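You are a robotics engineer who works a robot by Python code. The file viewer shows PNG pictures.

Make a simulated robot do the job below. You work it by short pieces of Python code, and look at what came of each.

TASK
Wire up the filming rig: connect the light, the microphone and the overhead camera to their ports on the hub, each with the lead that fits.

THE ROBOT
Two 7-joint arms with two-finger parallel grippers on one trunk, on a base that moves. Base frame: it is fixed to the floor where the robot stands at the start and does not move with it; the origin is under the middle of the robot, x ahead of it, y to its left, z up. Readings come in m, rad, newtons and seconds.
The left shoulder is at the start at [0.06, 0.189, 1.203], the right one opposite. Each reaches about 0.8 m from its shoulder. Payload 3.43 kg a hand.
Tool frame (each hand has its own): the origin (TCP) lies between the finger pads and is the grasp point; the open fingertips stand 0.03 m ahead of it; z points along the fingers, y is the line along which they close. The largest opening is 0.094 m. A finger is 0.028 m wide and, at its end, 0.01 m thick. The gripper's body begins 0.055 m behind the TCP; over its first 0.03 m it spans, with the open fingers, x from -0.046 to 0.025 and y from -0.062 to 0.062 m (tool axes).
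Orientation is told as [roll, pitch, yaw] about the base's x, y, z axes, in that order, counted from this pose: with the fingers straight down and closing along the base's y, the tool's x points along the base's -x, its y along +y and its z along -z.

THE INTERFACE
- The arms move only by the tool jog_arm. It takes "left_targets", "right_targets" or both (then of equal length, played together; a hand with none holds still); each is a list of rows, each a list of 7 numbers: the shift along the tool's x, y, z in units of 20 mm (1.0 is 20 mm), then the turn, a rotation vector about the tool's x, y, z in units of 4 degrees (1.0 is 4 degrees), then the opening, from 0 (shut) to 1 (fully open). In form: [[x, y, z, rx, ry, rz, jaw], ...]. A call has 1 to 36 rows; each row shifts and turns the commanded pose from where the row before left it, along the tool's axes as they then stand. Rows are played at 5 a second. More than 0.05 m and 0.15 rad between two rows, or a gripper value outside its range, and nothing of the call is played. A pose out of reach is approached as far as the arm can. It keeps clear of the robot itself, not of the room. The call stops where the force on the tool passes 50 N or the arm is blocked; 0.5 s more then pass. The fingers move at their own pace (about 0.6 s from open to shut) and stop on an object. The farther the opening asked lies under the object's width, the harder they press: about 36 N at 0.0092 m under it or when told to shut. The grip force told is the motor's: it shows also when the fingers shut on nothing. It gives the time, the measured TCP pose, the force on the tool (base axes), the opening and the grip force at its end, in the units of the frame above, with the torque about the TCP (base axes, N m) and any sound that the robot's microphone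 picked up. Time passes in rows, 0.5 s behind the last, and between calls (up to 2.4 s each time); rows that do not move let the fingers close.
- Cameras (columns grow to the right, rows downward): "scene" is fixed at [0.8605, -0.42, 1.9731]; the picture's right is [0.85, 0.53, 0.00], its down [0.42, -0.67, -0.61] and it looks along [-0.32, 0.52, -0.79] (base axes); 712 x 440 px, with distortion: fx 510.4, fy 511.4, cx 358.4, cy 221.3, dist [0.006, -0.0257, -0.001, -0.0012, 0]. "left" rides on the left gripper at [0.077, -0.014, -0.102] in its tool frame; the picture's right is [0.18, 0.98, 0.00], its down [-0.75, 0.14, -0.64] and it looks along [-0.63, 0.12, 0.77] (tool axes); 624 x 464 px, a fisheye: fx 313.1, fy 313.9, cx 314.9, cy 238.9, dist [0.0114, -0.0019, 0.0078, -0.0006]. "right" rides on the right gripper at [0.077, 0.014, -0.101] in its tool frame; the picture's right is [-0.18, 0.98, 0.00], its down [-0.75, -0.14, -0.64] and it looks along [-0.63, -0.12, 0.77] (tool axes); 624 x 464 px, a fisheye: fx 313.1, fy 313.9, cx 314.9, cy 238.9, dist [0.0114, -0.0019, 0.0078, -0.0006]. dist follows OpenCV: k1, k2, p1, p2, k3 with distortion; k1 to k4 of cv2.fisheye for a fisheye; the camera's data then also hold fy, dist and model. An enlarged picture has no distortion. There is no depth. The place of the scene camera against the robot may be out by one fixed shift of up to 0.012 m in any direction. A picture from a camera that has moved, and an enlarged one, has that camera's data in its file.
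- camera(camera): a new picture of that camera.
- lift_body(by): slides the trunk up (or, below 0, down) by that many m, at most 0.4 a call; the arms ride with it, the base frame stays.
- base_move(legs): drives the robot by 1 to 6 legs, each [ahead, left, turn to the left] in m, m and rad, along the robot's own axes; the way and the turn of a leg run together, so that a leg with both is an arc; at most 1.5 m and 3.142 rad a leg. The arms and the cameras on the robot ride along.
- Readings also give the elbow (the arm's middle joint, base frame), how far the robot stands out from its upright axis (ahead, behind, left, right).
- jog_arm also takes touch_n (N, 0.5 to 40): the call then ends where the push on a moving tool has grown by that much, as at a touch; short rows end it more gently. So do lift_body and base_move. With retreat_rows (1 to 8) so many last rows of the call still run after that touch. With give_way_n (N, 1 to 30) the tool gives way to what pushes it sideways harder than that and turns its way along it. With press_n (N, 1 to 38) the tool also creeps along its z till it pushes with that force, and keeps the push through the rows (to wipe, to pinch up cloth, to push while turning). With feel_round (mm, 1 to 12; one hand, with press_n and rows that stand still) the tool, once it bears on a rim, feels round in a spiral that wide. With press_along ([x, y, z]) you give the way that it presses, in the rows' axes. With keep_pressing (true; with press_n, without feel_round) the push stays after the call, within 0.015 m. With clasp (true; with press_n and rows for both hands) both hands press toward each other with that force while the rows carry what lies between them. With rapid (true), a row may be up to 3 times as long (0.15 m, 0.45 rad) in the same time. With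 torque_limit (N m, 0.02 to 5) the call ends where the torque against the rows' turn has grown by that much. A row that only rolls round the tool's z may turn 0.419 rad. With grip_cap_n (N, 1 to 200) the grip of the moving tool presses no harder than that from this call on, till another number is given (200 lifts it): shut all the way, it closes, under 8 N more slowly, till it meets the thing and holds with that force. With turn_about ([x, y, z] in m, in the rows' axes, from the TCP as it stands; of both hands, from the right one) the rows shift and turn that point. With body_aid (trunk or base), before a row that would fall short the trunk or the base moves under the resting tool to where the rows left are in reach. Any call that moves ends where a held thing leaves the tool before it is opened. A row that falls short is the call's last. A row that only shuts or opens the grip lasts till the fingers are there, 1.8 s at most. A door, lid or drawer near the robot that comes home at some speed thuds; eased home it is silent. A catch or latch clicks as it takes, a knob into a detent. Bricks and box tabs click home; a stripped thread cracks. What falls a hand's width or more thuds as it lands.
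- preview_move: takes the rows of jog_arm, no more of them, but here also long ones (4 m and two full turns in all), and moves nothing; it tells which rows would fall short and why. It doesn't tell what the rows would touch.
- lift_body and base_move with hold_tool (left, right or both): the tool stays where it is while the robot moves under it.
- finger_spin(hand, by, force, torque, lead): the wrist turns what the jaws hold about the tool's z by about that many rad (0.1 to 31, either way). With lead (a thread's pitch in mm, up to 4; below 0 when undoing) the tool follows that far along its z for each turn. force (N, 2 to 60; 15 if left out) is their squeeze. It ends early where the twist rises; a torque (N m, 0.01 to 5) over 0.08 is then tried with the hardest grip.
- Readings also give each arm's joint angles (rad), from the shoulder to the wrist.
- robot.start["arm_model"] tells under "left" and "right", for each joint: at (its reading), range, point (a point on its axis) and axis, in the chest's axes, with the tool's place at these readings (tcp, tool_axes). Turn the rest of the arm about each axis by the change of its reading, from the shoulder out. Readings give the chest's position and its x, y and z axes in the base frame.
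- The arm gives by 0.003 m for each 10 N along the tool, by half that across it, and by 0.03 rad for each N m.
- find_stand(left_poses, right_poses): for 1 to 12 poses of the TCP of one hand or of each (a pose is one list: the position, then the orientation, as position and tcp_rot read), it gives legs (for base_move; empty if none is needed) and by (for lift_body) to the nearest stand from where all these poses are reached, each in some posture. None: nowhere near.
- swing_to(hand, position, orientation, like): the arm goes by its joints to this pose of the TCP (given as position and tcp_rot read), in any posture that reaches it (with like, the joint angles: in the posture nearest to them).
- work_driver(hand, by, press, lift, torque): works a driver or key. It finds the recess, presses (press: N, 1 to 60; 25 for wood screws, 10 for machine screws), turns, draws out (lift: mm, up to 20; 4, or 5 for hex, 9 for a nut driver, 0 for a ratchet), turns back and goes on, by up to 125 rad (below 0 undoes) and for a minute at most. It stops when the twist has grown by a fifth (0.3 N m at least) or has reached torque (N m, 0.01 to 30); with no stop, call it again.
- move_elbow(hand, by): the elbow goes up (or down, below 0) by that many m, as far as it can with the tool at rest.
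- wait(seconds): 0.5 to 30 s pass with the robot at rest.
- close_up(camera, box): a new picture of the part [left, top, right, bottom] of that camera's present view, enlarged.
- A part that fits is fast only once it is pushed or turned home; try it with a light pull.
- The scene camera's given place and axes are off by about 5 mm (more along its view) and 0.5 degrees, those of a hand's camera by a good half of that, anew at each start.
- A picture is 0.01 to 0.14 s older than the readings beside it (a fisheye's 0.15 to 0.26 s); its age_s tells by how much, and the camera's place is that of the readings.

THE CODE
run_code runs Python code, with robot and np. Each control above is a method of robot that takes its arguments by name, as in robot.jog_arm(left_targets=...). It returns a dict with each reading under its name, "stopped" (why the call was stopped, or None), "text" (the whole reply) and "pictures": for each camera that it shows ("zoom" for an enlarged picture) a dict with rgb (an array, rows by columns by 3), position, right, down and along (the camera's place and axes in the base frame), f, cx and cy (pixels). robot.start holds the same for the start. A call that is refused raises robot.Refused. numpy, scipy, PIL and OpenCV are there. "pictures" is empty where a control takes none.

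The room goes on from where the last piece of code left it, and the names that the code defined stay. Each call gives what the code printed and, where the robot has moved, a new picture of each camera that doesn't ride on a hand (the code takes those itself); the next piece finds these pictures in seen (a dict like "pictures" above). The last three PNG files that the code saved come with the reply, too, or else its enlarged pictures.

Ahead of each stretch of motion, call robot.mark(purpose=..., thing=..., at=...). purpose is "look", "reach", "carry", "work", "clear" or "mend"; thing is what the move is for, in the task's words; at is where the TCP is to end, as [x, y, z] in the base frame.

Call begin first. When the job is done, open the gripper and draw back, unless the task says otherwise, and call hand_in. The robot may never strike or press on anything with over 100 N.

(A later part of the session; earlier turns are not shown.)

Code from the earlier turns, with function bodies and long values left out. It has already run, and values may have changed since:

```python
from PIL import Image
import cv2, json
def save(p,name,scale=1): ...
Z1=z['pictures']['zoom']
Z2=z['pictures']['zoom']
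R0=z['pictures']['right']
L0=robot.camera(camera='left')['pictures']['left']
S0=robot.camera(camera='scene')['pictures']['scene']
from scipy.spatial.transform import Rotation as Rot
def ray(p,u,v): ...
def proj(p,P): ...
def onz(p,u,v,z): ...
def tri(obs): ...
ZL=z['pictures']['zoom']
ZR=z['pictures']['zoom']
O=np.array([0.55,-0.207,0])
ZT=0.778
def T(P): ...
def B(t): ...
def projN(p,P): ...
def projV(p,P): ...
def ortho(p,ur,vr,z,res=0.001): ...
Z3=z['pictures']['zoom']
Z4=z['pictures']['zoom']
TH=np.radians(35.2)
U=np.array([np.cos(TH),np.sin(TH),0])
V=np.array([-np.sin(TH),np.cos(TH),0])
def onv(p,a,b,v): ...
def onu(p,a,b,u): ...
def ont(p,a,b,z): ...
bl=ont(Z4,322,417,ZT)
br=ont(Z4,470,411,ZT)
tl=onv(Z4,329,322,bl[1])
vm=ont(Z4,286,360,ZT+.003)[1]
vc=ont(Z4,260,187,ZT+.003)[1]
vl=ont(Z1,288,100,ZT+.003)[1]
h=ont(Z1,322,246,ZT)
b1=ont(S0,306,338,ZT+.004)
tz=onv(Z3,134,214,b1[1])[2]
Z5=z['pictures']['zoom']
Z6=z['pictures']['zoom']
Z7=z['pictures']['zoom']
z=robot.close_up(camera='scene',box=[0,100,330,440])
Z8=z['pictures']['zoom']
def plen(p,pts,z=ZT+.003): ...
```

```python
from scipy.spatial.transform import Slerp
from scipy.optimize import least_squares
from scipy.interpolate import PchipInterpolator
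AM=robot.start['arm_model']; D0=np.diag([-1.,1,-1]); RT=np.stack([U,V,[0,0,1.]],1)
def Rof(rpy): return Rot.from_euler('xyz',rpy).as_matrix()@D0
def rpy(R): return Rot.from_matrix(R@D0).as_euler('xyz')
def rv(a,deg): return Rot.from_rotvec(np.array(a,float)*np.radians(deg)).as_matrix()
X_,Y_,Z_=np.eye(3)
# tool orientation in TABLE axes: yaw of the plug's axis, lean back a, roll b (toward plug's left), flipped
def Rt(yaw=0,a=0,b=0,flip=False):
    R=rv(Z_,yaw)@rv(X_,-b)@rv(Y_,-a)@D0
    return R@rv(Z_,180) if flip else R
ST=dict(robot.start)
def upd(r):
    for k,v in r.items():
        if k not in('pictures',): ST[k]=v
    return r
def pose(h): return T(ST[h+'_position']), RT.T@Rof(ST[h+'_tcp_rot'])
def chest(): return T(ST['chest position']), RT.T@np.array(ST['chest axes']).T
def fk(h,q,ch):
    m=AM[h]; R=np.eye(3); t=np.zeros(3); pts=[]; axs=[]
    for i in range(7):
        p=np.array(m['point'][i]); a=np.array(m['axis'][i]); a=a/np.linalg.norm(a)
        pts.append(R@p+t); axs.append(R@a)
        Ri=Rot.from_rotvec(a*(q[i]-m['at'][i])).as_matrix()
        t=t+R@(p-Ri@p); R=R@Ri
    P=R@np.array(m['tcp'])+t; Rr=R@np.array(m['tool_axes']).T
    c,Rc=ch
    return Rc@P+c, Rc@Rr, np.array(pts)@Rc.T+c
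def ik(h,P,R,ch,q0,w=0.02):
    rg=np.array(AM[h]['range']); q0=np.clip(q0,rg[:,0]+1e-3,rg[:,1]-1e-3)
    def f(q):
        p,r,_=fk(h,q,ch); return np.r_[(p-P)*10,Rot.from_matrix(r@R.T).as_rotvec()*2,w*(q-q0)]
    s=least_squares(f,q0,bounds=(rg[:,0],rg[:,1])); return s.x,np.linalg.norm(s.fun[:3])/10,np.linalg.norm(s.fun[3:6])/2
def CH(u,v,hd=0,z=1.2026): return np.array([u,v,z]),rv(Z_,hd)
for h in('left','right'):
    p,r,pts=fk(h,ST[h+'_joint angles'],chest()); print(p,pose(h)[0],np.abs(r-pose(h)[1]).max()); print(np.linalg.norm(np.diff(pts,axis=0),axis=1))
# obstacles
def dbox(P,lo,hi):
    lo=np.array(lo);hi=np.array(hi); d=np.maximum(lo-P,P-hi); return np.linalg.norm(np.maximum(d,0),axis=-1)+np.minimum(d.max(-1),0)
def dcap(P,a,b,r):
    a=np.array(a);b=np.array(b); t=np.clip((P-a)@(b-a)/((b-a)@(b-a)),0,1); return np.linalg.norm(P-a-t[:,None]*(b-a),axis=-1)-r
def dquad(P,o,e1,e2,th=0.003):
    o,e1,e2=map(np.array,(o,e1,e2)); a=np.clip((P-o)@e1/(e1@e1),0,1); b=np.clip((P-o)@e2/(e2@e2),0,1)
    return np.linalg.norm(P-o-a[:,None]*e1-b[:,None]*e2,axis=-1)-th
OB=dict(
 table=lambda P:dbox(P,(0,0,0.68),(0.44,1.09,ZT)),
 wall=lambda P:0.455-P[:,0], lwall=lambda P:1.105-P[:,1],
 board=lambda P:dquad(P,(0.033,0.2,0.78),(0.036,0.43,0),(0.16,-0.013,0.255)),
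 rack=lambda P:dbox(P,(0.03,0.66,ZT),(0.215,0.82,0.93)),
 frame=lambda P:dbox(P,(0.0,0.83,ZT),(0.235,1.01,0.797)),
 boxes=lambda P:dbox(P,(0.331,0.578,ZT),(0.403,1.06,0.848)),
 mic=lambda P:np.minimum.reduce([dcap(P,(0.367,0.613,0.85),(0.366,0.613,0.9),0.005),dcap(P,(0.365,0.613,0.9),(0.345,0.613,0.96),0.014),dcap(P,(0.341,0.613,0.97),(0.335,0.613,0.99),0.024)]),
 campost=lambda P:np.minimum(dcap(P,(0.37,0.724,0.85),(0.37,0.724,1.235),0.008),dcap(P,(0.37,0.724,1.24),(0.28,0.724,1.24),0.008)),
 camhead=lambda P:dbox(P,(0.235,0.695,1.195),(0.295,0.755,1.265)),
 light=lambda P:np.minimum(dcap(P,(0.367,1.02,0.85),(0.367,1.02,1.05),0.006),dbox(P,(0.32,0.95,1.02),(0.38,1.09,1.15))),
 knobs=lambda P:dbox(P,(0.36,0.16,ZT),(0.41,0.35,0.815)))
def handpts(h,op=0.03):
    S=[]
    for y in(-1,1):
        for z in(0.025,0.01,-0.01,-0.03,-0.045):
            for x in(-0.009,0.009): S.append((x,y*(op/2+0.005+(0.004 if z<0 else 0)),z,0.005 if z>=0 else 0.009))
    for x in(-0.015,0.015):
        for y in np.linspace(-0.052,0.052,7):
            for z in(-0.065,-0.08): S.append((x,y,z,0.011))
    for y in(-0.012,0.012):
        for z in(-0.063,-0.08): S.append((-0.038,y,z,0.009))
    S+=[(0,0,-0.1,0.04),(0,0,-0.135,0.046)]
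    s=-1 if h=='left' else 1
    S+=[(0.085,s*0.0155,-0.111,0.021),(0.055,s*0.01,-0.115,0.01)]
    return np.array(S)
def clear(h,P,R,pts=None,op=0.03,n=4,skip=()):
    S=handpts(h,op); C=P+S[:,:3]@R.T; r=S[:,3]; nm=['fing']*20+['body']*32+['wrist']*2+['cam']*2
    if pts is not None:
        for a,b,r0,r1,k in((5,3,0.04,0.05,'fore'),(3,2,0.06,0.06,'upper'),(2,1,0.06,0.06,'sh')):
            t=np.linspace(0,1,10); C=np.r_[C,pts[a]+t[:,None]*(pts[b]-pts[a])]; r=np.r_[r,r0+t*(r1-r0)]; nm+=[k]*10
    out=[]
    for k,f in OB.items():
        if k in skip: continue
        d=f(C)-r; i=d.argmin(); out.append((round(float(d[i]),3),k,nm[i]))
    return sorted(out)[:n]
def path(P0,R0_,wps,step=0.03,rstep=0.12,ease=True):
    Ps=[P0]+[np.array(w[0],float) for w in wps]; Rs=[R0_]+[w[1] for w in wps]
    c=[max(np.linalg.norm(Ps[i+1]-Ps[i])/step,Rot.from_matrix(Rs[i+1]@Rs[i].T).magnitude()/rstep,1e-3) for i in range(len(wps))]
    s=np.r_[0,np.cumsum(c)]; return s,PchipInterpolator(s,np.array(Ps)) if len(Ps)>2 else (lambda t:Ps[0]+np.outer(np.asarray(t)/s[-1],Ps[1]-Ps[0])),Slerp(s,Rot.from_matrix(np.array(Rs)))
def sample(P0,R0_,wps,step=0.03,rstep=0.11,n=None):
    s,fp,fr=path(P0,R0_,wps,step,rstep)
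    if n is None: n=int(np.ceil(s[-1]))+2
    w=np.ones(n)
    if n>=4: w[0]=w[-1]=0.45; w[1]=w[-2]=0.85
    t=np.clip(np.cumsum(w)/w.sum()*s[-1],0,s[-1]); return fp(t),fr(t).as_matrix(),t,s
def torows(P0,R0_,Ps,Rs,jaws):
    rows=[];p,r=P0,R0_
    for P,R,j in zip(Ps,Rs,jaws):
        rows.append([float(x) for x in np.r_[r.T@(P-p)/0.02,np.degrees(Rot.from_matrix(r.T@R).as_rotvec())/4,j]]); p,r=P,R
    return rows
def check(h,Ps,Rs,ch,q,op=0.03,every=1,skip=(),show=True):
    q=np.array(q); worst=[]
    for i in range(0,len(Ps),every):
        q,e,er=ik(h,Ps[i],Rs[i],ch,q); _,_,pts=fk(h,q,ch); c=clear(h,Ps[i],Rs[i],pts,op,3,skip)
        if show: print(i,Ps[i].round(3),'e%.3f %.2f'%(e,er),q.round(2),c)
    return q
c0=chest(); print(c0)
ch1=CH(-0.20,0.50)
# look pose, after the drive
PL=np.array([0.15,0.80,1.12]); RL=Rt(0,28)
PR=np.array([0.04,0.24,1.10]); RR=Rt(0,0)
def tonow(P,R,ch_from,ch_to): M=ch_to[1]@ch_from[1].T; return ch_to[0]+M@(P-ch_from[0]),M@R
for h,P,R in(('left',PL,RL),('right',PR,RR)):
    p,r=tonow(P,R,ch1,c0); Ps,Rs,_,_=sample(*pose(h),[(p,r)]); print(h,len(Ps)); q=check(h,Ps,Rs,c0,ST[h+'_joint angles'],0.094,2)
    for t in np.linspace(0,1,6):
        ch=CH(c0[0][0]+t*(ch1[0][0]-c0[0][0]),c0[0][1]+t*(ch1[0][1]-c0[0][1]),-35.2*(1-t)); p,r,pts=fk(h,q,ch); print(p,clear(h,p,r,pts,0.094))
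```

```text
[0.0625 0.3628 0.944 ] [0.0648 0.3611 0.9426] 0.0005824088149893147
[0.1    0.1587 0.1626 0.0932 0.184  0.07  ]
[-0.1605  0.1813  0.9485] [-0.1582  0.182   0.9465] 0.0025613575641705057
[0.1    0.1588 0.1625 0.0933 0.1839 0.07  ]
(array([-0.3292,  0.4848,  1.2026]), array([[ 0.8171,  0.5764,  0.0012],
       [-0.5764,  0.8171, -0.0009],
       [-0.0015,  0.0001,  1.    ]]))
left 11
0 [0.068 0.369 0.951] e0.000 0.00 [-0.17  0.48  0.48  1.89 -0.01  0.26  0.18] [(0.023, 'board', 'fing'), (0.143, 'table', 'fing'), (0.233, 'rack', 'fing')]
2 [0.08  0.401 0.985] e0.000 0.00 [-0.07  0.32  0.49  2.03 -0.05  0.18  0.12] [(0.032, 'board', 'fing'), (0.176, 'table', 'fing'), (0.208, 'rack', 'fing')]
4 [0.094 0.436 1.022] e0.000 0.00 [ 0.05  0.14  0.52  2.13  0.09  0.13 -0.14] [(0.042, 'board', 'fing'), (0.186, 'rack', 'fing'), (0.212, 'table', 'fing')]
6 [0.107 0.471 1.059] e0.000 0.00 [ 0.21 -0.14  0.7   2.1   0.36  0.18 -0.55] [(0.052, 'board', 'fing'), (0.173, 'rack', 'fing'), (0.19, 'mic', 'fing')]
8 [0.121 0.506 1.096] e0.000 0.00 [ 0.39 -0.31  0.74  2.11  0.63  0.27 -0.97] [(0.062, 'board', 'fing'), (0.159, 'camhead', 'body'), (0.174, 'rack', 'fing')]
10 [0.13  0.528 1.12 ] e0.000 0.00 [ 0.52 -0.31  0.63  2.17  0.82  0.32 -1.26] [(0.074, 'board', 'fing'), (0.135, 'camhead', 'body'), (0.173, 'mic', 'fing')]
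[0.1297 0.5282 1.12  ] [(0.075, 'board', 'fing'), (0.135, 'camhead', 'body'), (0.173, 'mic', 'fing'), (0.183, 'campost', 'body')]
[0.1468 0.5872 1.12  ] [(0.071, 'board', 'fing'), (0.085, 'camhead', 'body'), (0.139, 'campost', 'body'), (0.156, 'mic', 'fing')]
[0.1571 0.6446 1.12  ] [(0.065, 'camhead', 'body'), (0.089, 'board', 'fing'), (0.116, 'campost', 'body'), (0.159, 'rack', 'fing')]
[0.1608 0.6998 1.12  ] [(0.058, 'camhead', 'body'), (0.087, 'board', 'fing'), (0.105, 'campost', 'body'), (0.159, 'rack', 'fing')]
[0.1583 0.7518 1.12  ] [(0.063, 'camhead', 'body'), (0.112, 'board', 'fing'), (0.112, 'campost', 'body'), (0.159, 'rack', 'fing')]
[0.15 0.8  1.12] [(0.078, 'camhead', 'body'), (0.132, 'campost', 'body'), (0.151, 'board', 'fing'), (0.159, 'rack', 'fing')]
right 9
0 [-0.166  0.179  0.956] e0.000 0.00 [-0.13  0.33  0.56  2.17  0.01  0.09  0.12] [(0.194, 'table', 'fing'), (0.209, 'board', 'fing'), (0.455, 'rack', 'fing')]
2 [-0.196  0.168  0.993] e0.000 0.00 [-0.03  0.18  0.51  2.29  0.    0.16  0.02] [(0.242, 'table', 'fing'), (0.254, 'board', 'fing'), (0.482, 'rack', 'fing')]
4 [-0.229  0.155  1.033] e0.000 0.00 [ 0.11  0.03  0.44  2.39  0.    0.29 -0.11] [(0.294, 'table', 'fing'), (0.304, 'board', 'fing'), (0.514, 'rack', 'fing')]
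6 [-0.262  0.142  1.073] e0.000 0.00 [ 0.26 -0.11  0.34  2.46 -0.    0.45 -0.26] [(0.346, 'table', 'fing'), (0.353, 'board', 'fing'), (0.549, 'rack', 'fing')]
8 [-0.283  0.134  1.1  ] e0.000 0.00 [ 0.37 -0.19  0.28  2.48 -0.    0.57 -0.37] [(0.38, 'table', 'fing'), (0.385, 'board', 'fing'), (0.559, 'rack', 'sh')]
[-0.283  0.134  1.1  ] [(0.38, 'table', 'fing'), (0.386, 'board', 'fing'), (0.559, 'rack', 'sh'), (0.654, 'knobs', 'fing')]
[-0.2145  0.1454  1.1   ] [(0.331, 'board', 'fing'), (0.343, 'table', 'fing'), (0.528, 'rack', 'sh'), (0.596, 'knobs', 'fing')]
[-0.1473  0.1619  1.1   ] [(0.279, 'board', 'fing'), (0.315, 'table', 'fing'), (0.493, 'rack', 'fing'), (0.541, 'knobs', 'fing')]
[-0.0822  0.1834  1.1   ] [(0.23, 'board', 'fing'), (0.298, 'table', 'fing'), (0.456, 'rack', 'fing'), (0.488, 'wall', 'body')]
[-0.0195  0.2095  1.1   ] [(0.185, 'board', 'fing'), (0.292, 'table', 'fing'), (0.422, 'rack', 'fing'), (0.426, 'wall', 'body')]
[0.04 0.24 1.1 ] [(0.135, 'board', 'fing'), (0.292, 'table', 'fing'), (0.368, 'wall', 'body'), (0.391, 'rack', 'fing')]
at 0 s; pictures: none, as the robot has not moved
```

```python
def tcp_from_plug(Pp,R,d=0.022): return np.array(Pp)-R[:,2]*d
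qL=np.array(ST['left_joint angles']); qR=np.array(ST['right_joint angles'])
for cu in(-0.26,-0.22,-0.18,-0.14):
  for cz in (1.2,1.28):
    ch=CH(cu,0.5,0,cz); print('---',cu,cz)
    for nm,h,Pp,R,q0 in(('blueL','left',(0.297,0.408,0.785),Rt(90,10),qL+[0,0,0,0,0,0,1.5]),('blueR','right',(0.297,0.408,0.785),Rt(90,10),qR+[0,0,0,0,0,0,1.5]),('hubL','left',(0.312,0.88,0.82),Rt(0,10),qL),('light','left',(0.312,1.02,0.82),Rt(0,10),qL),('cam','left',(0.312,0.724,0.82),Rt(0,5),qL)):
        P=tcp_from_plug(Pp,R); q,e,er=ik(h,P,R,ch,q0,0.005); _,_,pts=fk(h,q,ch); print(nm,'e%.3f'%e,q.round(2),clear(h,P,R,pts,0.02,3,('table','boxes')))
```

```text
--- -0.26 1.2
blueL e0.015 [-0.57  1.77 -0.21  0.63 -0.17  0.96  2.23] [(-0.034, 'board', 'fore'), (0.05, 'knobs', 'body'), (0.095, 'wall', 'body')]
blueR e0.000 [-0.11  1.39  0.08  1.05 -2.84 -0.62  1.44] [(0.003, 'board', 'fore'), (0.05, 'knobs', 'body'), (0.095, 'wall', 'body')]
hubL e0.000 [ 0.38  1.28  0.17  1.01  0.13  0.53 -0.49] [(0.024, 'rack', 'cam'), (0.045, 'light', 'fore'), (0.066, 'frame', 'fing')]
light e0.003 [ 0.61  1.79 -0.21  0.45  0.12  0.96 -0.67] [(0.011, 'light', 'wrist'), (0.022, 'lwall', 'body'), (0.066, 'frame', 'fing')]
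cam e0.000 [ 0.07  1.21  0.21  1.11  0.01  0.53 -0.08] [(-0.006, 'rack', 'cam'), (0.013, 'camhead', 'fore'), (0.013, 'campost', 'body')]
--- -0.26 1.28
blueL e0.032 [-0.57  2.02 -0.22  0.34 -0.17  0.95  2.22] [(-0.03, 'board', 'fore'), (0.05, 'knobs', 'body'), (0.095, 'wall', 'body')]
blueR e0.000 [-0.11  1.72 -0.01  0.78 -2.85 -0.65  1.46] [(-0.0, 'board', 'fore'), (0.05, 'knobs', 'body'), (0.095, 'wall', 'body')]
hubL e0.000 [ 0.38  1.57  0.09  0.8   0.13  0.52 -0.49] [(0.024, 'rack', 'cam'), (0.045, 'light', 'fore'), (0.066, 'frame', 'fing')]
light e0.018 [ 0.61  1.97 -0.21  0.34  0.13  0.83 -0.68] [(0.011, 'light', 'wrist'), (0.022, 'lwall', 'body'), (0.066, 'frame', 'fing')]
cam e0.000 [ 0.07  1.49  0.14  0.92  0.01  0.51 -0.08] [(-0.006, 'rack', 'cam'), (0.01, 'camhead', 'fore'), (0.013, 'campost', 'body')]
--- -0.22 1.2
blueL e0.004 [-0.61  1.72 -0.21  0.76 -0.17  0.96  2.28] [(-0.02, 'board', 'fore'), (0.05, 'knobs', 'body'), (0.095, 'wall', 'body')]
blueR e0.000 [-0.12  1.27  0.14  1.28 -2.74 -0.46  1.33] [(0.016, 'board', 'fore'), (0.05, 'knobs', 'body'), (0.095, 'wall', 'body')]
hubL e0.000 [ 0.41  1.13  0.3   1.17  0.18  0.39 -0.58] [(0.024, 'rack', 'cam'), (0.045, 'light', 'fore'), (0.057, 'camhead', 'fore')]
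light e0.003 [ 0.67  1.55 -0.21  1.02 -2.86 -0.64  2.25] [(0.011, 'light', 'wrist'), (0.022, 'lwall', 'body'), (0.066, 'frame', 'fing')]
cam e0.000 [ 0.08  1.07  0.31  1.29  0.02  0.38 -0.09] [(-0.009, 'camhead', 'fore'), (-0.006, 'rack', 'cam'), (0.013, 'campost', 'body')]
--- -0.22 1.28
blueL e0.014 [-0.61  1.99 -0.21  0.43 -0.17  0.96  2.27] [(-0.024, 'board', 'fore'), (0.05, 'knobs', 'body'), (0.095, 'wall', 'body')]
blueR e0.000 [-0.12  1.56  0.08  1.06 -2.74 -0.45  1.33] [(0.016, 'board', 'fore'), (0.05, 'knobs', 'body'), (0.095, 'wall', 'body')]
hubL e0.000 [ 0.41  1.39  0.25  0.99  0.2   0.36 -0.6 ] [(0.024, 'rack', 'cam'), (0.045, 'light', 'fore'), (0.056, 'camhead', 'fore')]
light e0.001 [ 0.65  1.98 -0.21  0.35  0.13  0.89 -0.73] [(0.009, 'light', 'fore'), (0.022, 'lwall', 'body'), (0.066, 'frame', 'fing')]
cam e0.000 [ 0.08  1.33  0.27  1.11  0.02  0.34 -0.1 ] [(-0.016, 'camhead', 'fore'), (-0.006, 'rack', 'cam'), (0.013, 'campost', 'body')]
--- -0.18 1.2
blueL e0.000 [-0.65  1.48  0.07  0.84 -0.18  0.87  2.35] [(-0.003, 'board', 'fore'), (0.05, 'knobs', 'body'), (0.095, 'wall', 'body')]
blueR e0.000 [-0.14  1.21  0.15  1.49 -2.56 -0.32  1.15] [(0.025, 'board', 'fore'), (0.05, 'knobs', 'body'), (0.095, 'wall', 'body')]
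hubL e0.000 [ 0.45  1.18  0.04  1.55 -2.8  -0.23  2.36] [(0.024, 'rack', 'cam'), (0.045, 'light', 'wrist'), (0.047, 'camhead', 'upper')]
light e0.000 [ 0.7   1.29  0.18  0.98  0.2   0.58 -0.86] [(0.007, 'light', 'fore'), (0.022, 'lwall', 'body'), (0.066, 'frame', 'fing')]
cam e0.000 [ 0.08  0.96  0.41  1.43  0.03  0.25 -0.11] [(-0.028, 'camhead', 'fore'), (-0.006, 'rack', 'cam'), (0.013, 'campost', 'body')]
--- -0.18 1.28
blueL e0.001 [-0.65  1.95 -0.21  0.55 -0.17  0.96  2.33] [(-0.013, 'board', 'fore'), (0.05, 'knobs', 'body'), (0.095, 'wall', 'body')]
blueR e0.000 [-0.14  1.47  0.11  1.29 -2.52 -0.3   1.11] [(0.027, 'board', 'fore'), (0.05, 'knobs', 'body'), (0.095, 'wall', 'body')]
hubL e0.000 [ 0.45  1.23  0.47  1.06  0.31  0.25 -0.75] [(0.024, 'rack', 'cam'), (0.045, 'light', 'fore'), (0.048, 'camhead', 'upper')]
light e0.000 [ 0.7   1.59  0.08  0.77  0.2   0.58 -0.86] [(0.007, 'light', 'fore'), (0.022, 'lwall', 'body'), (0.066, 'frame', 'fing')]
cam e0.000 [ 0.08  1.22  0.38  1.26  0.04  0.2  -0.12] [(-0.035, 'camhead', 'fore'), (-0.006, 'rack', 'cam'), (0.012, 'campost', 'fore')]
--- -0.14 1.2
blueL e0.000 [-0.7   1.33  0.19  1.02 -0.2   0.72  2.43] [(0.011, 'board', 'fore'), (0.05, 'knobs', 'body'), (0.095, 'wall', 'body')]
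blueR e0.000 [-0.15  1.16  0.15  1.68 -2.19 -0.21  0.78] [(0.034, 'board', 'fore'), (0.05, 'knobs', 'body'), (0.095, 'wall', 'body')]
hubL e0.000 [ 0.49  1.2  -0.09  1.8  -2.36 -0.12  1.87] [(0.024, 'rack', 'cam'), (0.038, 'camhead', 'upper'), (0.045, 'light', 'wrist')]
light e0.000 [ 0.75  1.25  0.07  1.26 -2.86 -0.44  2.14] [(0.007, 'light', 'fore'), (0.022, 'lwall', 'body'), (0.066, 'frame', 'fing')]
cam e0.000 [ 0.09  0.86  0.51  1.55  0.06  0.13 -0.15] [(-0.042, 'camhead', 'fore'), (-0.006, 'rack', 'cam'), (0.0, 'campost', 'fore')]
--- -0.14 1.28
blueL e0.000 [-0.7   1.66  0.08  0.78 -0.19  0.75  2.42] [(0.009, 'board', 'fore'), (0.05, 'knobs', 'body'), (0.095, 'wall', 'body')]
blueR e0.000 [-0.15  1.42  0.14  1.47 -2.06 -0.2   0.65] [(0.036, 'board', 'fore'), (0.05, 'knobs', 'body'), (0.095, 'wall', 'body')]
hubL e0.000 [ 0.49  1.45 -0.12  1.63 -1.87 -0.09  1.38] [(0.024, 'rack', 'cam'), (0.04, 'camhead', 'upper'), (0.045, 'light', 'wrist')]
light e0.000 [ 0.75  1.43  0.24  0.92  0.28  0.45 -0.99] [(0.007, 'light', 'fore'), (0.022, 'lwall', 'body'), (0.066, 'frame', 'fing')]
cam e0.000 [ 0.09  1.1   0.54  1.34  0.1   0.08 -0.19] [(-0.052, 'camhead', 'fore'), (-0.01, 'campost', 'fore'), (-0.006, 'rack', 'cam')]
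at 0 s; pictures: none, as the robot has not moved
```

```python
def mark(purpose,thing,Pt): robot.mark(purpose=purpose,thing=thing,at=[float(x) for x in B(Pt)])
def brief(r,hs=('left','right')):
    print('t',r['time_s'],'stopped',r['stopped'])
    for h in hs:
        if h+'_position' in r: print(h,T(r[h+'_position']),'F',RT.T@np.array(r[h+'_force']),'op',r[h+'_opening'],'grip',r[h+'_grip_force'],'q',r[h+'_joint angles'])
    print('chest',chest()[0],'hd',np.degrees(np.arctan2(chest()[1][1,0],chest()[1][0,0])).round(2))
    extra=[l for l in r['text'].split('\n') if not any(l.startswith(k) for k in('time_s','left_','right_','trunk','robot x','stands','chest'))]
    if extra: print(extra)
def drive_leg(u,v,hd):
    # one arc that ends at the chest pose (u,v,hd)
    c,Rc=chest(); h0=np.arctan2(Rc[1,0],Rc[0,0]); dth=np.radians(hd)-h0
    d=rv(Z_,-np.degrees(h0))@np.array([u-c[0],v-c[1],0])
    return d,dth
ch1=CH(-0.22,0.52)
PL=np.array([0.15,0.81,1.12]); RL=Rt(5,26)
PR=np.array([0.14,0.33,1.12]); RR=Rt(0,0)
W={}
for h,P,R in(('left',PL,RL),('right',PR,RR)):
    p,r=tonow(P,R,ch1,c0); W[h]=(p,r); Ps,Rs,_,_=sample(*pose(h),[(p,r)],n=11); q=check(h,Ps,Rs,c0,ST[h+'_joint angles'],0.094,5)
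    W[h]=torows(*pose(h),Ps,Rs,[1]*11)
    for t in np.linspace(0,1,4):
        ch=CH(c0[0][0]+t*(ch1[0][0]-c0[0][0]),c0[0][1]+t*(ch1[0][1]-c0[0][1]),-35.2*(1-t)); p,r,pts=fk(h,q,ch); print(p,clear(h,p,r,pts,0.094))
print(robot.preview_move(left_targets=W['left'],right_targets=W['right'])['text'])
print(drive_leg(-0.22,0.52,0))
```

```text
0 [0.068 0.368 0.951] e0.000 0.00 [-0.17  0.48  0.48  1.89 -0.02  0.27  0.19] [(0.023, 'board', 'fing'), (0.143, 'table', 'fing'), (0.234, 'rack', 'fing')]
5 [0.106 0.443 1.04 ] e0.000 0.00 [ 0.09  0.12  0.46  2.16  0.03  0.15 -0.07] [(0.043, 'board', 'fing'), (0.187, 'rack', 'fing'), (0.204, 'mic', 'fing')]
10 [0.14  0.509 1.119] e0.000 0.00 [ 0.4  -0.3   0.66  2.09  0.49  0.29 -0.75] [(0.069, 'board', 'fing'), (0.146, 'camhead', 'body'), (0.172, 'mic', 'fing')]
[0.1403 0.5085 1.12  ] [(0.07, 'board', 'fing'), (0.146, 'camhead', 'body'), (0.172, 'mic', 'fing'), (0.191, 'rack', 'fing')]
[0.1621 0.6152 1.12  ] [(0.065, 'camhead', 'body'), (0.077, 'board', 'fing'), (0.12, 'campost', 'body'), (0.154, 'mic', 'fing')]
[0.1648 0.7169 1.12  ] [(0.053, 'camhead', 'body'), (0.088, 'board', 'fing'), (0.1, 'campost', 'body'), (0.159, 'rack', 'fing')]
[0.15 0.81 1.12] [(0.08, 'camhead', 'body'), (0.134, 'campost', 'body'), (0.159, 'board', 'fing'), (0.159, 'rack', 'fing')]
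0 [-0.158  0.179  0.955] e0.000 0.00 [-0.14  0.34  0.55  2.15  0.01  0.11  0.13] [(0.189, 'table', 'fing'), (0.202, 'board', 'fing'), (0.452, 'rack', 'fing')]
5 [-0.151  0.149  1.042] e0.000 0.00 [-0.06  0.16  0.38  2.16  0.    0.44  0.06] [(0.242, 'board', 'fing'), (0.26, 'table', 'fing'), (0.492, 'rack', 'fing')]
10 [-0.145  0.122  1.119] e0.000 0.00 [ 0.    0.07  0.24  2.09  0.    0.74 -0.  ] [(0.28, 'board', 'fing'), (0.329, 'table', 'fing'), (0.534, 'rack', 'fing')]
[-0.1446  0.1221  1.12  ] [(0.28, 'board', 'fing'), (0.33, 'table', 'fing'), (0.534, 'rack', 'fing'), (0.54, 'knobs', 'fing')]
[-0.0383  0.1789  1.12  ] [(0.197, 'board', 'fing'), (0.312, 'table', 'fing'), (0.445, 'wall', 'body'), (0.458, 'knobs', 'fing')]
[0.0574 0.249  1.12  ] [(0.13, 'board', 'fing'), (0.312, 'table', 'fing'), (0.349, 'wall', 'body'), (0.389, 'rack', 'fing')]
[0.14 0.33 1.12] [(0.071, 'board', 'fing'), (0.268, 'wall', 'body'), (0.286, 'mic', 'fing'), (0.312, 'camhead', 'body')]
every row is in reach
(array([0.069 , 0.0917, 0.    ]), np.float64(0.6143558967020041))
at 0 s; pictures: scene
```

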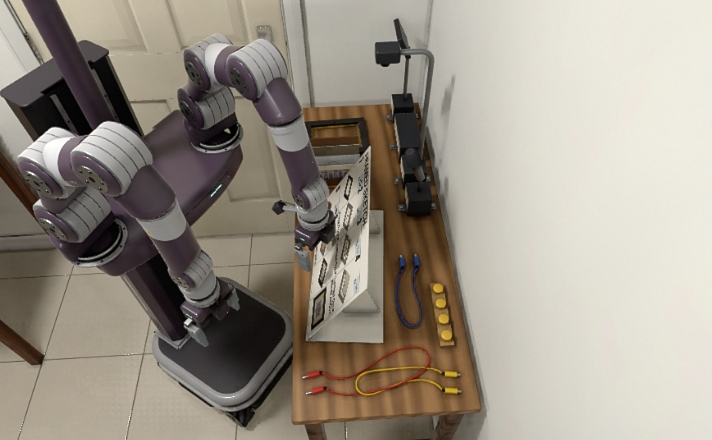

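```python
def leg(u,v,hd):
    d,th=drive_leg(u,v,hd)
    if abs(th)>1e-3: d=rv(Z_,-np.degrees(th/2))@d/(np.sin(th/2)/(th/2))
    return [float(d[0]),float(d[1]),float(th)]
mark('look','ports on the hub and the devices',PL)
r=upd(robot.jog_arm(left_targets=W['left'],right_targets=W['right'])); brief(r)
if not r['stopped']:
    r=upd(robot.base_move(legs=[leg(-0.22,0.52,0)])); brief(r)
L1=robot.camera(camera='left')['pictures']['left']; save(L1,'a.png',1.5)
R1=robot.camera(camera='right')['pictures']['right']; save(R1,'b.png',1.5)
```

```text
t 2.7 stopped None
left [0.1401 0.5106 1.121 ] F [0.3459 0.4903 0.2   ] op 0.0939 grip 0.0 q [0.407, -0.218, 0.534, 2.173, 0.569, 0.26, -0.846]
right [-0.1459  0.1226  1.1194] F [-0.2882 -0.4086  0.1   ] op 0.094 grip 0.1 q [0.01, 0.056, 0.271, 2.079, 0.0, 0.738, -0.012]
chest [-0.3289  0.486   1.2037] hd -35.2
["left joints allow a turn about the tool's z of: [2.269, -4.189]", "right joints allow a turn about the tool's z of: [2.967, -2.967]"]
t 5.2 stopped None
left [0.1485 0.8167 1.1188] F [-0.5669 -0.4567 -0.1   ] op 0.0939 grip 0.1 q [0.405, -0.215, 0.534, 2.171, 0.565, 0.258, -0.841]
right [0.1414 0.334  1.1185] F [-0.8507  0.3554  0.1   ] op 0.094 grip 0.1 q [0.009, 0.054, 0.271, 2.08, 0.0, 0.738, -0.009]
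chest [-0.219   0.5219  1.2033] hd 0.48
at 5 s; pictures: scene, a.png, b.png
```

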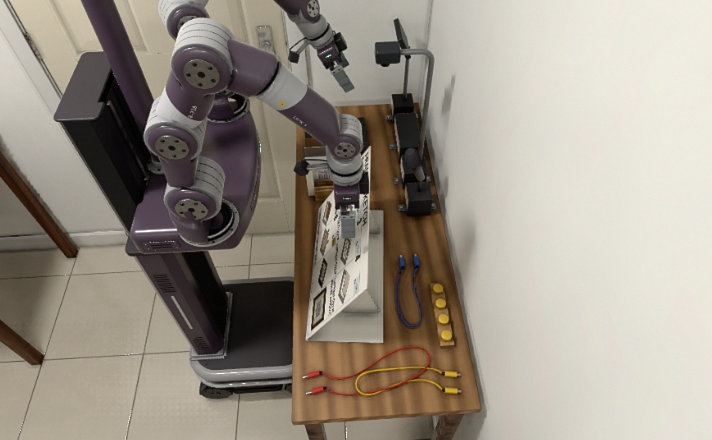

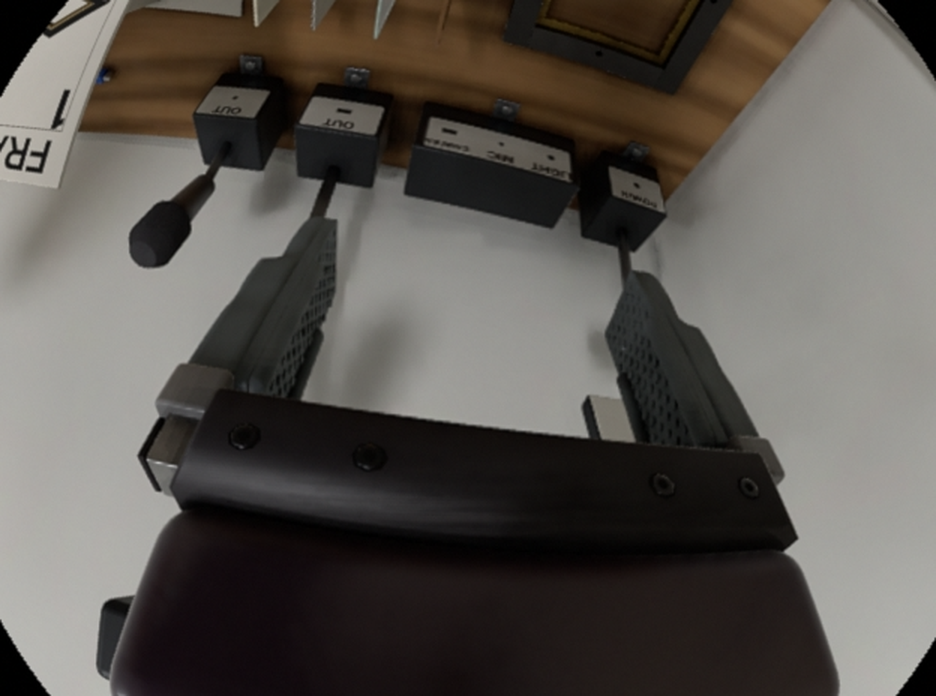

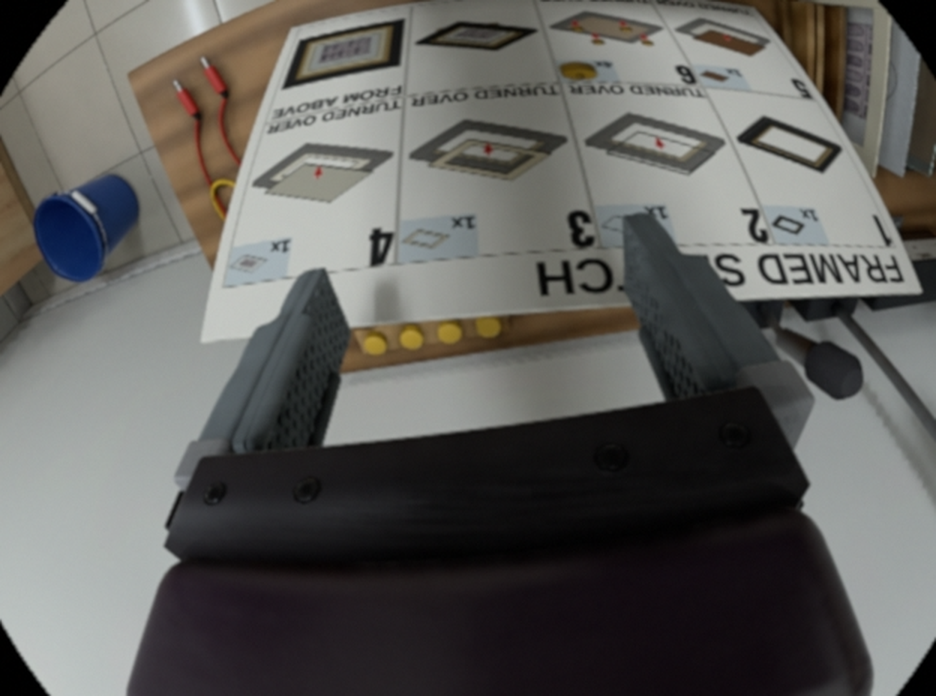

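```python
def zoom(cam,box,name=None,flip=False):
    p=robot.close_up(camera=cam,box=[int(round(x)) for x in box])['pictures']['zoom']
    if name:
        im=np.asarray(p['rgb']).astype(np.uint8)
        Image.fromarray(im[::-1,::-1] if flip else im).save(name)
    return p
A1=zoom('left',[115,10,265,130],'a.png'); A2=zoom('left',[265,45,390,160],'b.png'); A3=zoom('left',[365,75,465,175],'c.png')
print(A1['rgb'].shape,A1['f'],A2['f'],A3['f'])
```

```text
(624, 624, 3) 815.8 1340.4 1493.8
at 5 s; pictures: a.png, b.png, c.png
```

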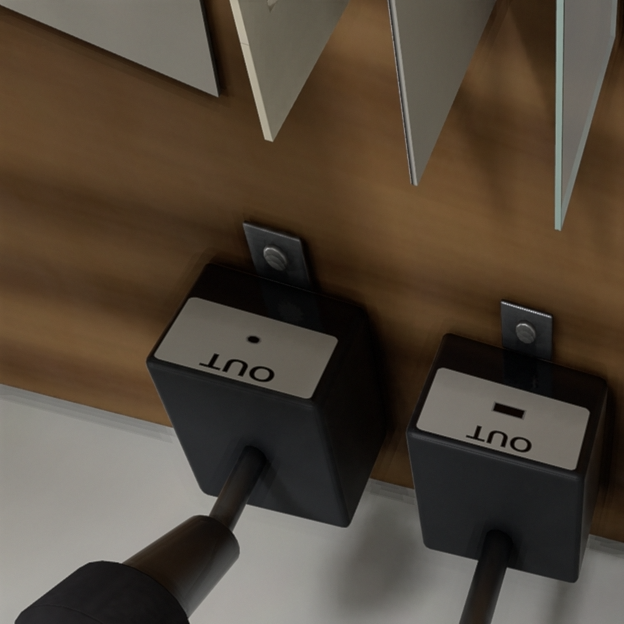

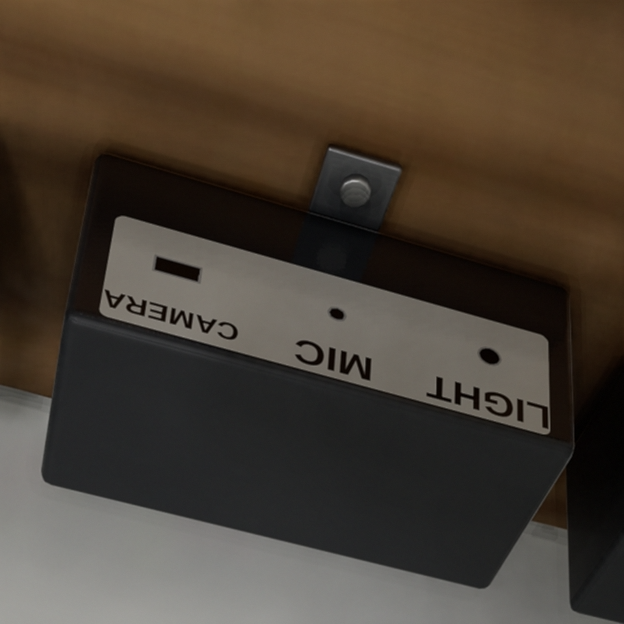

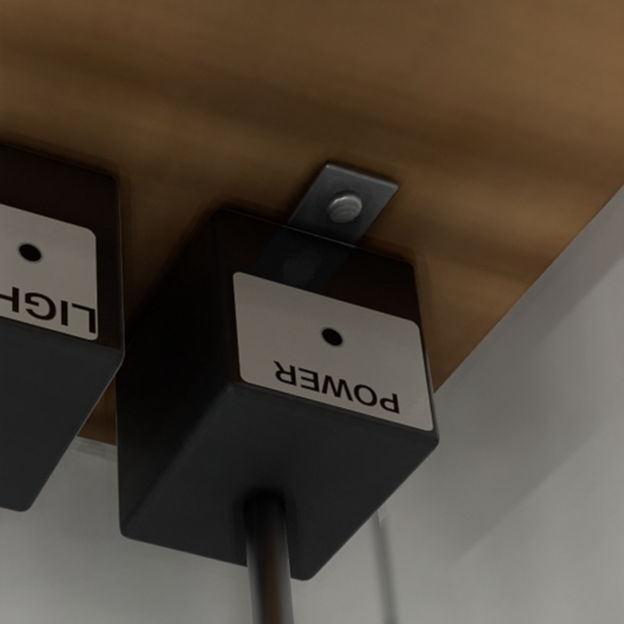

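```python
Z9=zoom('scene',[392,248,428,276]); im=Z9['rgb']; print(Z9['f'],Z9['cx'],Z9['cy'])
def crop(p,box,name,s=3,gain=1.0,flip=False):
    im=np.clip(np.asarray(p['rgb']).astype(float)*gain,0,255).astype(np.uint8)[box[1]:box[3],box[0]:box[2]]
    if flip: im=im[::-1,::-1]
    Image.fromarray(im).resize((im.shape[1]*s,im.shape[0]*s),Image.BICUBIC).save(name)
save(Z9,'a.png')
A4=zoom('left',[45,25,95,75],'b.png'); print(A4['f'])
A5=zoom('left',[205,50,255,100],'c.png'); print(A5['f'])
```

```text
7993.6 -452.3 -415.1
1227.3
2327.8
at 5 s; pictures: a.png, b.png, c.png
```

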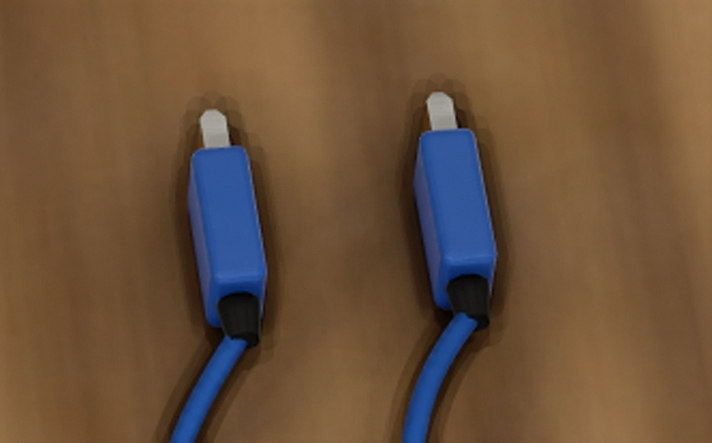

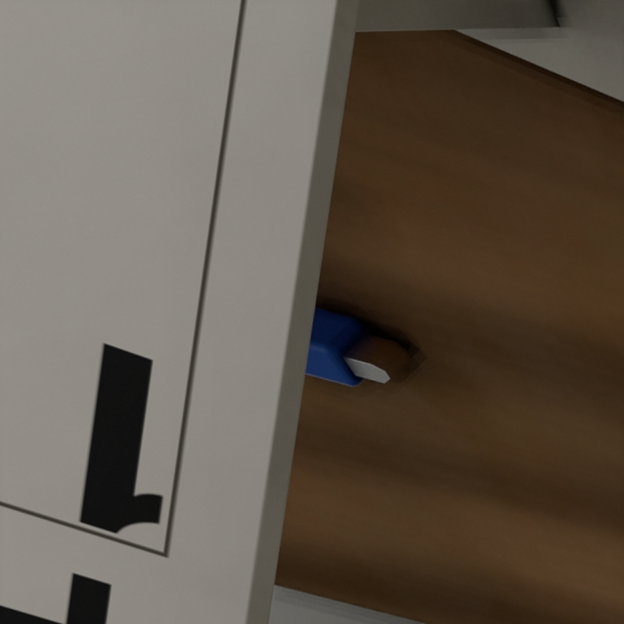

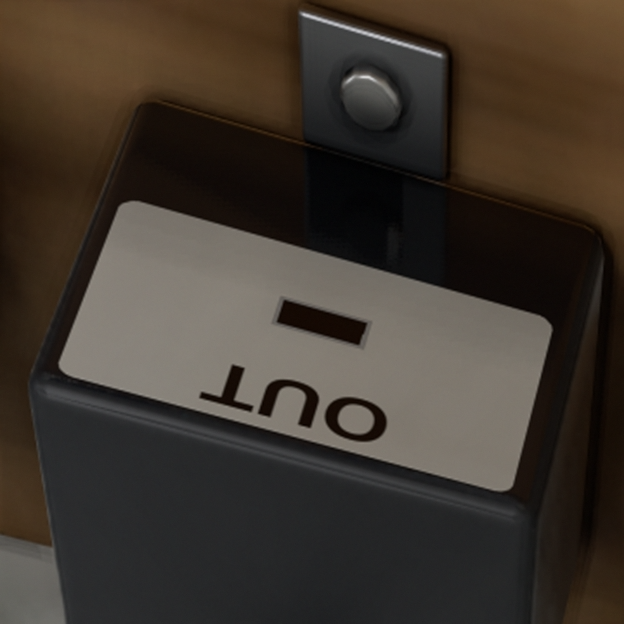

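```python
def t3(obs): P,e=tri(obs); return T(P),e
print('screw mic',t3([(A1,275,259),(Z4,286,360)]))
print('screw cam',t3([(A1,526,333),(Z4,260,187)]))
print('screw hub',t3([(A2,355,191),(Z5,566,203)]))
print('screw light',t3([(A3,344,208),(Z5,546,73)]))
print('glass',t3([(A1,558,228),(Z5,417,197)]))
print('sketch',t3([(A1,416,184),(Z5,421,240)]))
print('mat',t3([(A1,272,140),(Z5,423,282)]))
print('back',t3([(L1,294,28),(Z5,413,158)]))
print('plate corner',t3([(A1,218,96),(Z4,171,381)]))
print('board top far',t3([(L1,40,125),(Z5,469,205),(R1,614,194)]))
print('board top near',t3([(Z3,134,214),(R1,135,227)]))
print('mic head',t3([(L1,106,157),(Z4,360,55),(R1,556,246)]))
print('mic box top near corner',t3([(A1,149,361),(Z4,329,322)]))
print('mic box top far corner',t3([(A1,318,404),(Z4,314,209)]))
print('mic port',t3([(A1,254,339),(Z4,319,305)]),'cam port',t3([(A5,322,323),(Z4,289,130)]))
print('blue2 tip',t3([(A4,388,378),(Z9,439,93)]))
print('frame corner',t3([(L1,450,62),(Z5,440,77)]))
Z10=zoom('scene',[365,10,445,110],'a.png')
B1=zoom('right',[490,0,624,150],'b.png')
B2=zoom('right',[80,20,180,160],'c.png')
```

```text
screw mic (array([0.3138, 0.6054, 0.7849]), [0.0056, 0.0056])
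screw cam (array([0.3134, 0.7164, 0.7837]), [0.006, 0.006])
screw hub (array([0.3134, 0.8684, 0.7809]), [0.0063, 0.0063])
screw light (array([0.314 , 1.0187, 0.7769]), [0.006, 0.006])
glass (array([0.1937, 0.7497, 0.9093]), [0.006, 0.006])
sketch (array([0.1942, 0.7097, 0.9093]), [0.0055, 0.0055])
mat (array([0.1939, 0.6718, 0.9098]), [0.0045, 0.0045])
back (array([0.1918, 0.7905, 0.9048]), [0.0082, 0.0082])
plate corner (array([0.2582, 0.5981, 0.7829]), [0.0057, 0.0057])
board top far (array([0.2129, 0.6038, 1.0431]), [0.0036, 0.0076, 0.0052])
board top near (array([0.1782, 0.1831, 1.0437]), [0.0044, 0.0044])
mic head (array([0.3291, 0.6068, 0.9876]), [0.0041, 0.0077, 0.0067])
mic box top near corner (array([0.3263, 0.5726, 0.852 ]), [0.0043, 0.0043])
mic box top far corner (array([0.3265, 0.6399, 0.8516]), [0.0057, 0.0057])
mic port (array([0.3264, 0.6054, 0.8236]), [0.006, 0.006]) cam port (array([0.3254, 0.7162, 0.8236]), [0.0059, 0.0059])
blue2 tip (array([0.3326, 0.4298, 0.794 ]), [0.0046, 0.0046])
frame corner (array([0.2274, 1.0121, 0.782 ]), [0.0079, 0.0079])
at 5 s; pictures: a.png, b.png, c.png
```

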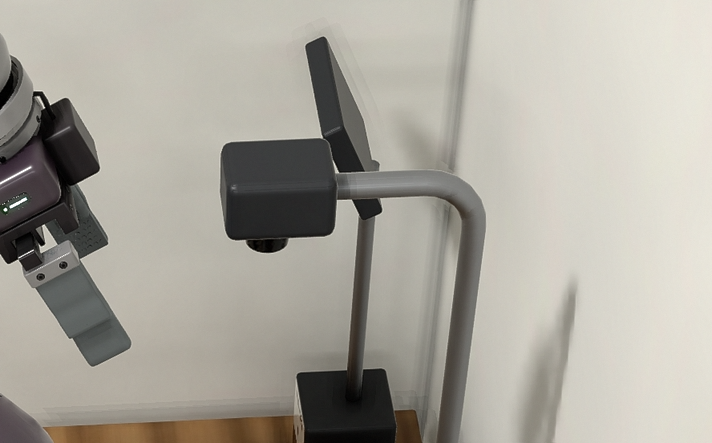

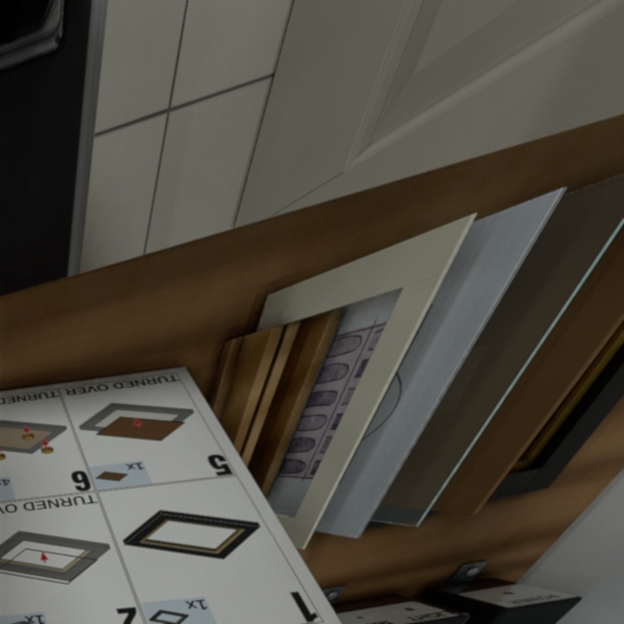

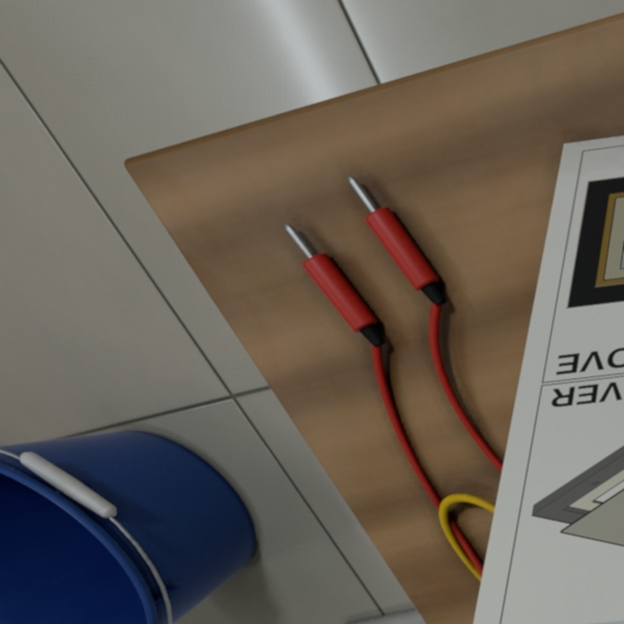

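```python
SHOT={}
def reg(ps,h,st,sid):
    for p in ps:
        p['cam']=h; p['sid']=sid
        if h!='scene': SHOT[sid]=(np.array(st[h+'_position'],float),Rof(st[h+'_tcp_rot']))
reg([S0,Z1,Z2,Z3,Z4,Z5,Z6,Z7,Z8,Z9,Z10],'scene',None,'S')
reg([L0,ZL],'left',robot.start,'L0'); reg([R0,ZR],'right',robot.start,'R0')
reg([L1,A1,A2,A3,A4,A5],'left',ST,'L1'); reg([R1,B1,B2],'right',ST,'R1')
CAL={'scene':np.zeros(6),'left':np.zeros(6),'right':np.zeros(6)}; SH={}
def fix(p,cal=None,sh=None):
    cal=CAL if cal is None else cal; sh=SH if sh is None else sh
    c=cal[p['cam']]; q=dict(p)
    if p['cam']=='scene': M=Rot.from_rotvec(c[3:]).as_matrix(); q['position']=p['position']+c[:3]
    else:
        t,R=SHOT[p['sid']]; s=sh.get(p['sid'],np.zeros(6)); Ms=Rot.from_rotvec(s[3:]).as_matrix()
        M=Ms@R@Rot.from_rotvec(c[3:]).as_matrix()@R.T; q['position']=t+s[:3]+Ms@(p['position']+R@c[:3]-t)
    for k in('right','down','along'): q[k]=M@p[k]
    return q
PTS={
'r1':[(Z2,28,232),(ZL,272,289),(ZR,267,316),(B2,350,178)],
'r2':[(Z2,44,296),(ZL,230,343),(B2,287,226)],
'r1b':[(Z2,110,210),(ZL,397,372),(B2,439,301)],
'r2b':[(Z2,128,274),(ZL,352,417),(B2,378,343)],
'corner':[(S0,292,424),(ZL,73,321),(B2,124,162)],
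'sm':[(A1,275,257),(Z4,286,359)],'sc':[(A1,526,333),(Z4,260,187),(A5,371,101)],
'sh':[(A2,355,192),(Z5,566,203),(B1,468,574)],'sl':[(A3,345,210),(Z5,546,73)],
'glass':[(A1,558,228),(Z5,417,197),(B1,419,525)],'sketch':[(A1,416,184),(Z5,421,240),(B1,358,537)],
'mat':[(A1,272,140),(B1,304,548)],'plate':[(A1,218,96),(Z4,171,381)],
'bfar':[(L1,40,125),(Z5,469,205),(R1,614,194)],'bnear':[(Z3,134,214),(R1,135,227)],
'pm':[(A1,254,339),(Z4,319,305)],'pc':[(A5,322,323),(Z4,289,130),(A1,509,410)],
'bl2':[(A4,388,378),(Z9,439,93)],
'plateN':[(ZL,471,202),(B2,564,143),(Z2,43,80)]}
SAMEZ=[['sm','sc','sh','sl'],['r1','r2'],['glass','sketch','mat'],['bfar','bnear'],['pm','pc'],['plate','plateN']]
EXTRA=[]
def ba(show=True):
    global CAL,SH,PP
    names=list(PTS); sids=sorted({p['sid'] for o in PTS.values() for p,_,_ in o if p['cam']!='scene'})
    x0=np.r_[CAL['scene'],CAL['left'],CAL['right'],np.concatenate([SH.get(s,np.zeros(6)) for s in sids]),np.concatenate([tri([(fix(p),a,b) for p,a,b in PTS[n]])[0] for n in names])]
    def un(x):
        cal=dict(scene=x[:6],left=x[6:12],right=x[12:18]); sh={s:x[18+6*i:24+6*i] for i,s in enumerate(sids)}
        return cal,sh,dict(zip(names,x[18+6*len(sids):].reshape(-1,3)))
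    def f(x,det=False):
        cal,sh,P=un(x); r=[cal['scene']/np.r_[[.008]*3,[.008]*3],cal['left']/np.r_[[.0025]*3,[.004]*3],cal['right']/np.r_[[.0025]*3,[.004]*3]]
        r+=[sh[s]/np.r_[[.0007]*3,[.002]*3] for s in sids]; cache={}
        for n in names:
            for p,a,b in PTS[n]:
                if id(p) not in cache: cache[id(p)]=fix(p,cal,sh)
                e=proj(cache[id(p)],P[n])-(a,b); r.append(e/(1.0 if 'model' in p else 1.5))
                if det and np.abs(e).max()>2: print('  res',n,p['sid'],e.round(1))
        for g in SAMEZ: z=np.array([P[n][2] for n in g]); r.append((z-z.mean())/0.0005)
        for fn in EXTRA: r.append(np.atleast_1d(fn(cal,sh,P)))
        return np.concatenate(r)
    s=least_squares(f,x0,x_scale=0.003,loss='soft_l1',f_scale=2.0); CAL,SH,PP=un(s.x); f(s.x,True)
    if show:
        for k in CAL: print(k,CAL[k])
        for k in SH: print(k,SH[k])
        for n in names: print(n,T(PP[n]))
ba()
```

```text
res sh R1 [-129.2   19.9]
  res sketch S [2. 1.]
scene [ 0.0016  0.0006 -0.0061 -0.0024  0.0035  0.0086]
left [-0.      0.0003 -0.0021  0.0007  0.0009  0.0003]
right [-0.0014  0.0009 -0.0001  0.0041 -0.0022  0.006 ]
L0 [ 0.0002  0.0001 -0.0001  0.0004 -0.0002 -0.    ]
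L1 [-0.0002 -0.0002  0.0001 -0.0007  0.0001 -0.0003]
R0 [-0.0001 -0.0001 -0.0001 -0.0002  0.0003 -0.0002]
R1 [ 0.0001  0.0003  0.0001 -0.0002 -0.0011 -0.0011]
r1 [0.0179 0.0981 0.7865]
r2 [0.0274 0.0599 0.7866]
r1b [0.0652 0.1091 0.7861]
r2b [0.0748 0.0705 0.7859]
corner [-0.0056 -0.0022  0.7757]
sm [0.3056 0.6039 0.7864]
sc [0.3045 0.7143 0.7863]
sh [0.3021 0.8641 0.7867]
sl [0.3013 1.0092 0.7865]
glass [0.1872 0.7474 0.9086]
sketch [0.1883 0.7074 0.9084]
mat [0.1894 0.6693 0.9084]
plate [0.251  0.5962 0.7837]
bfar [0.2096 0.5998 1.044 ]
bnear [0.1751 0.1814 1.044 ]
pm [0.3185 0.6038 0.8252]
pc [0.3167 0.7142 0.8255]
bl2 [0.3259 0.4286 0.7949]
plateN [0.0243 0.193  0.7839]
at 5 s; pictures: none, as the robot has not moved
```

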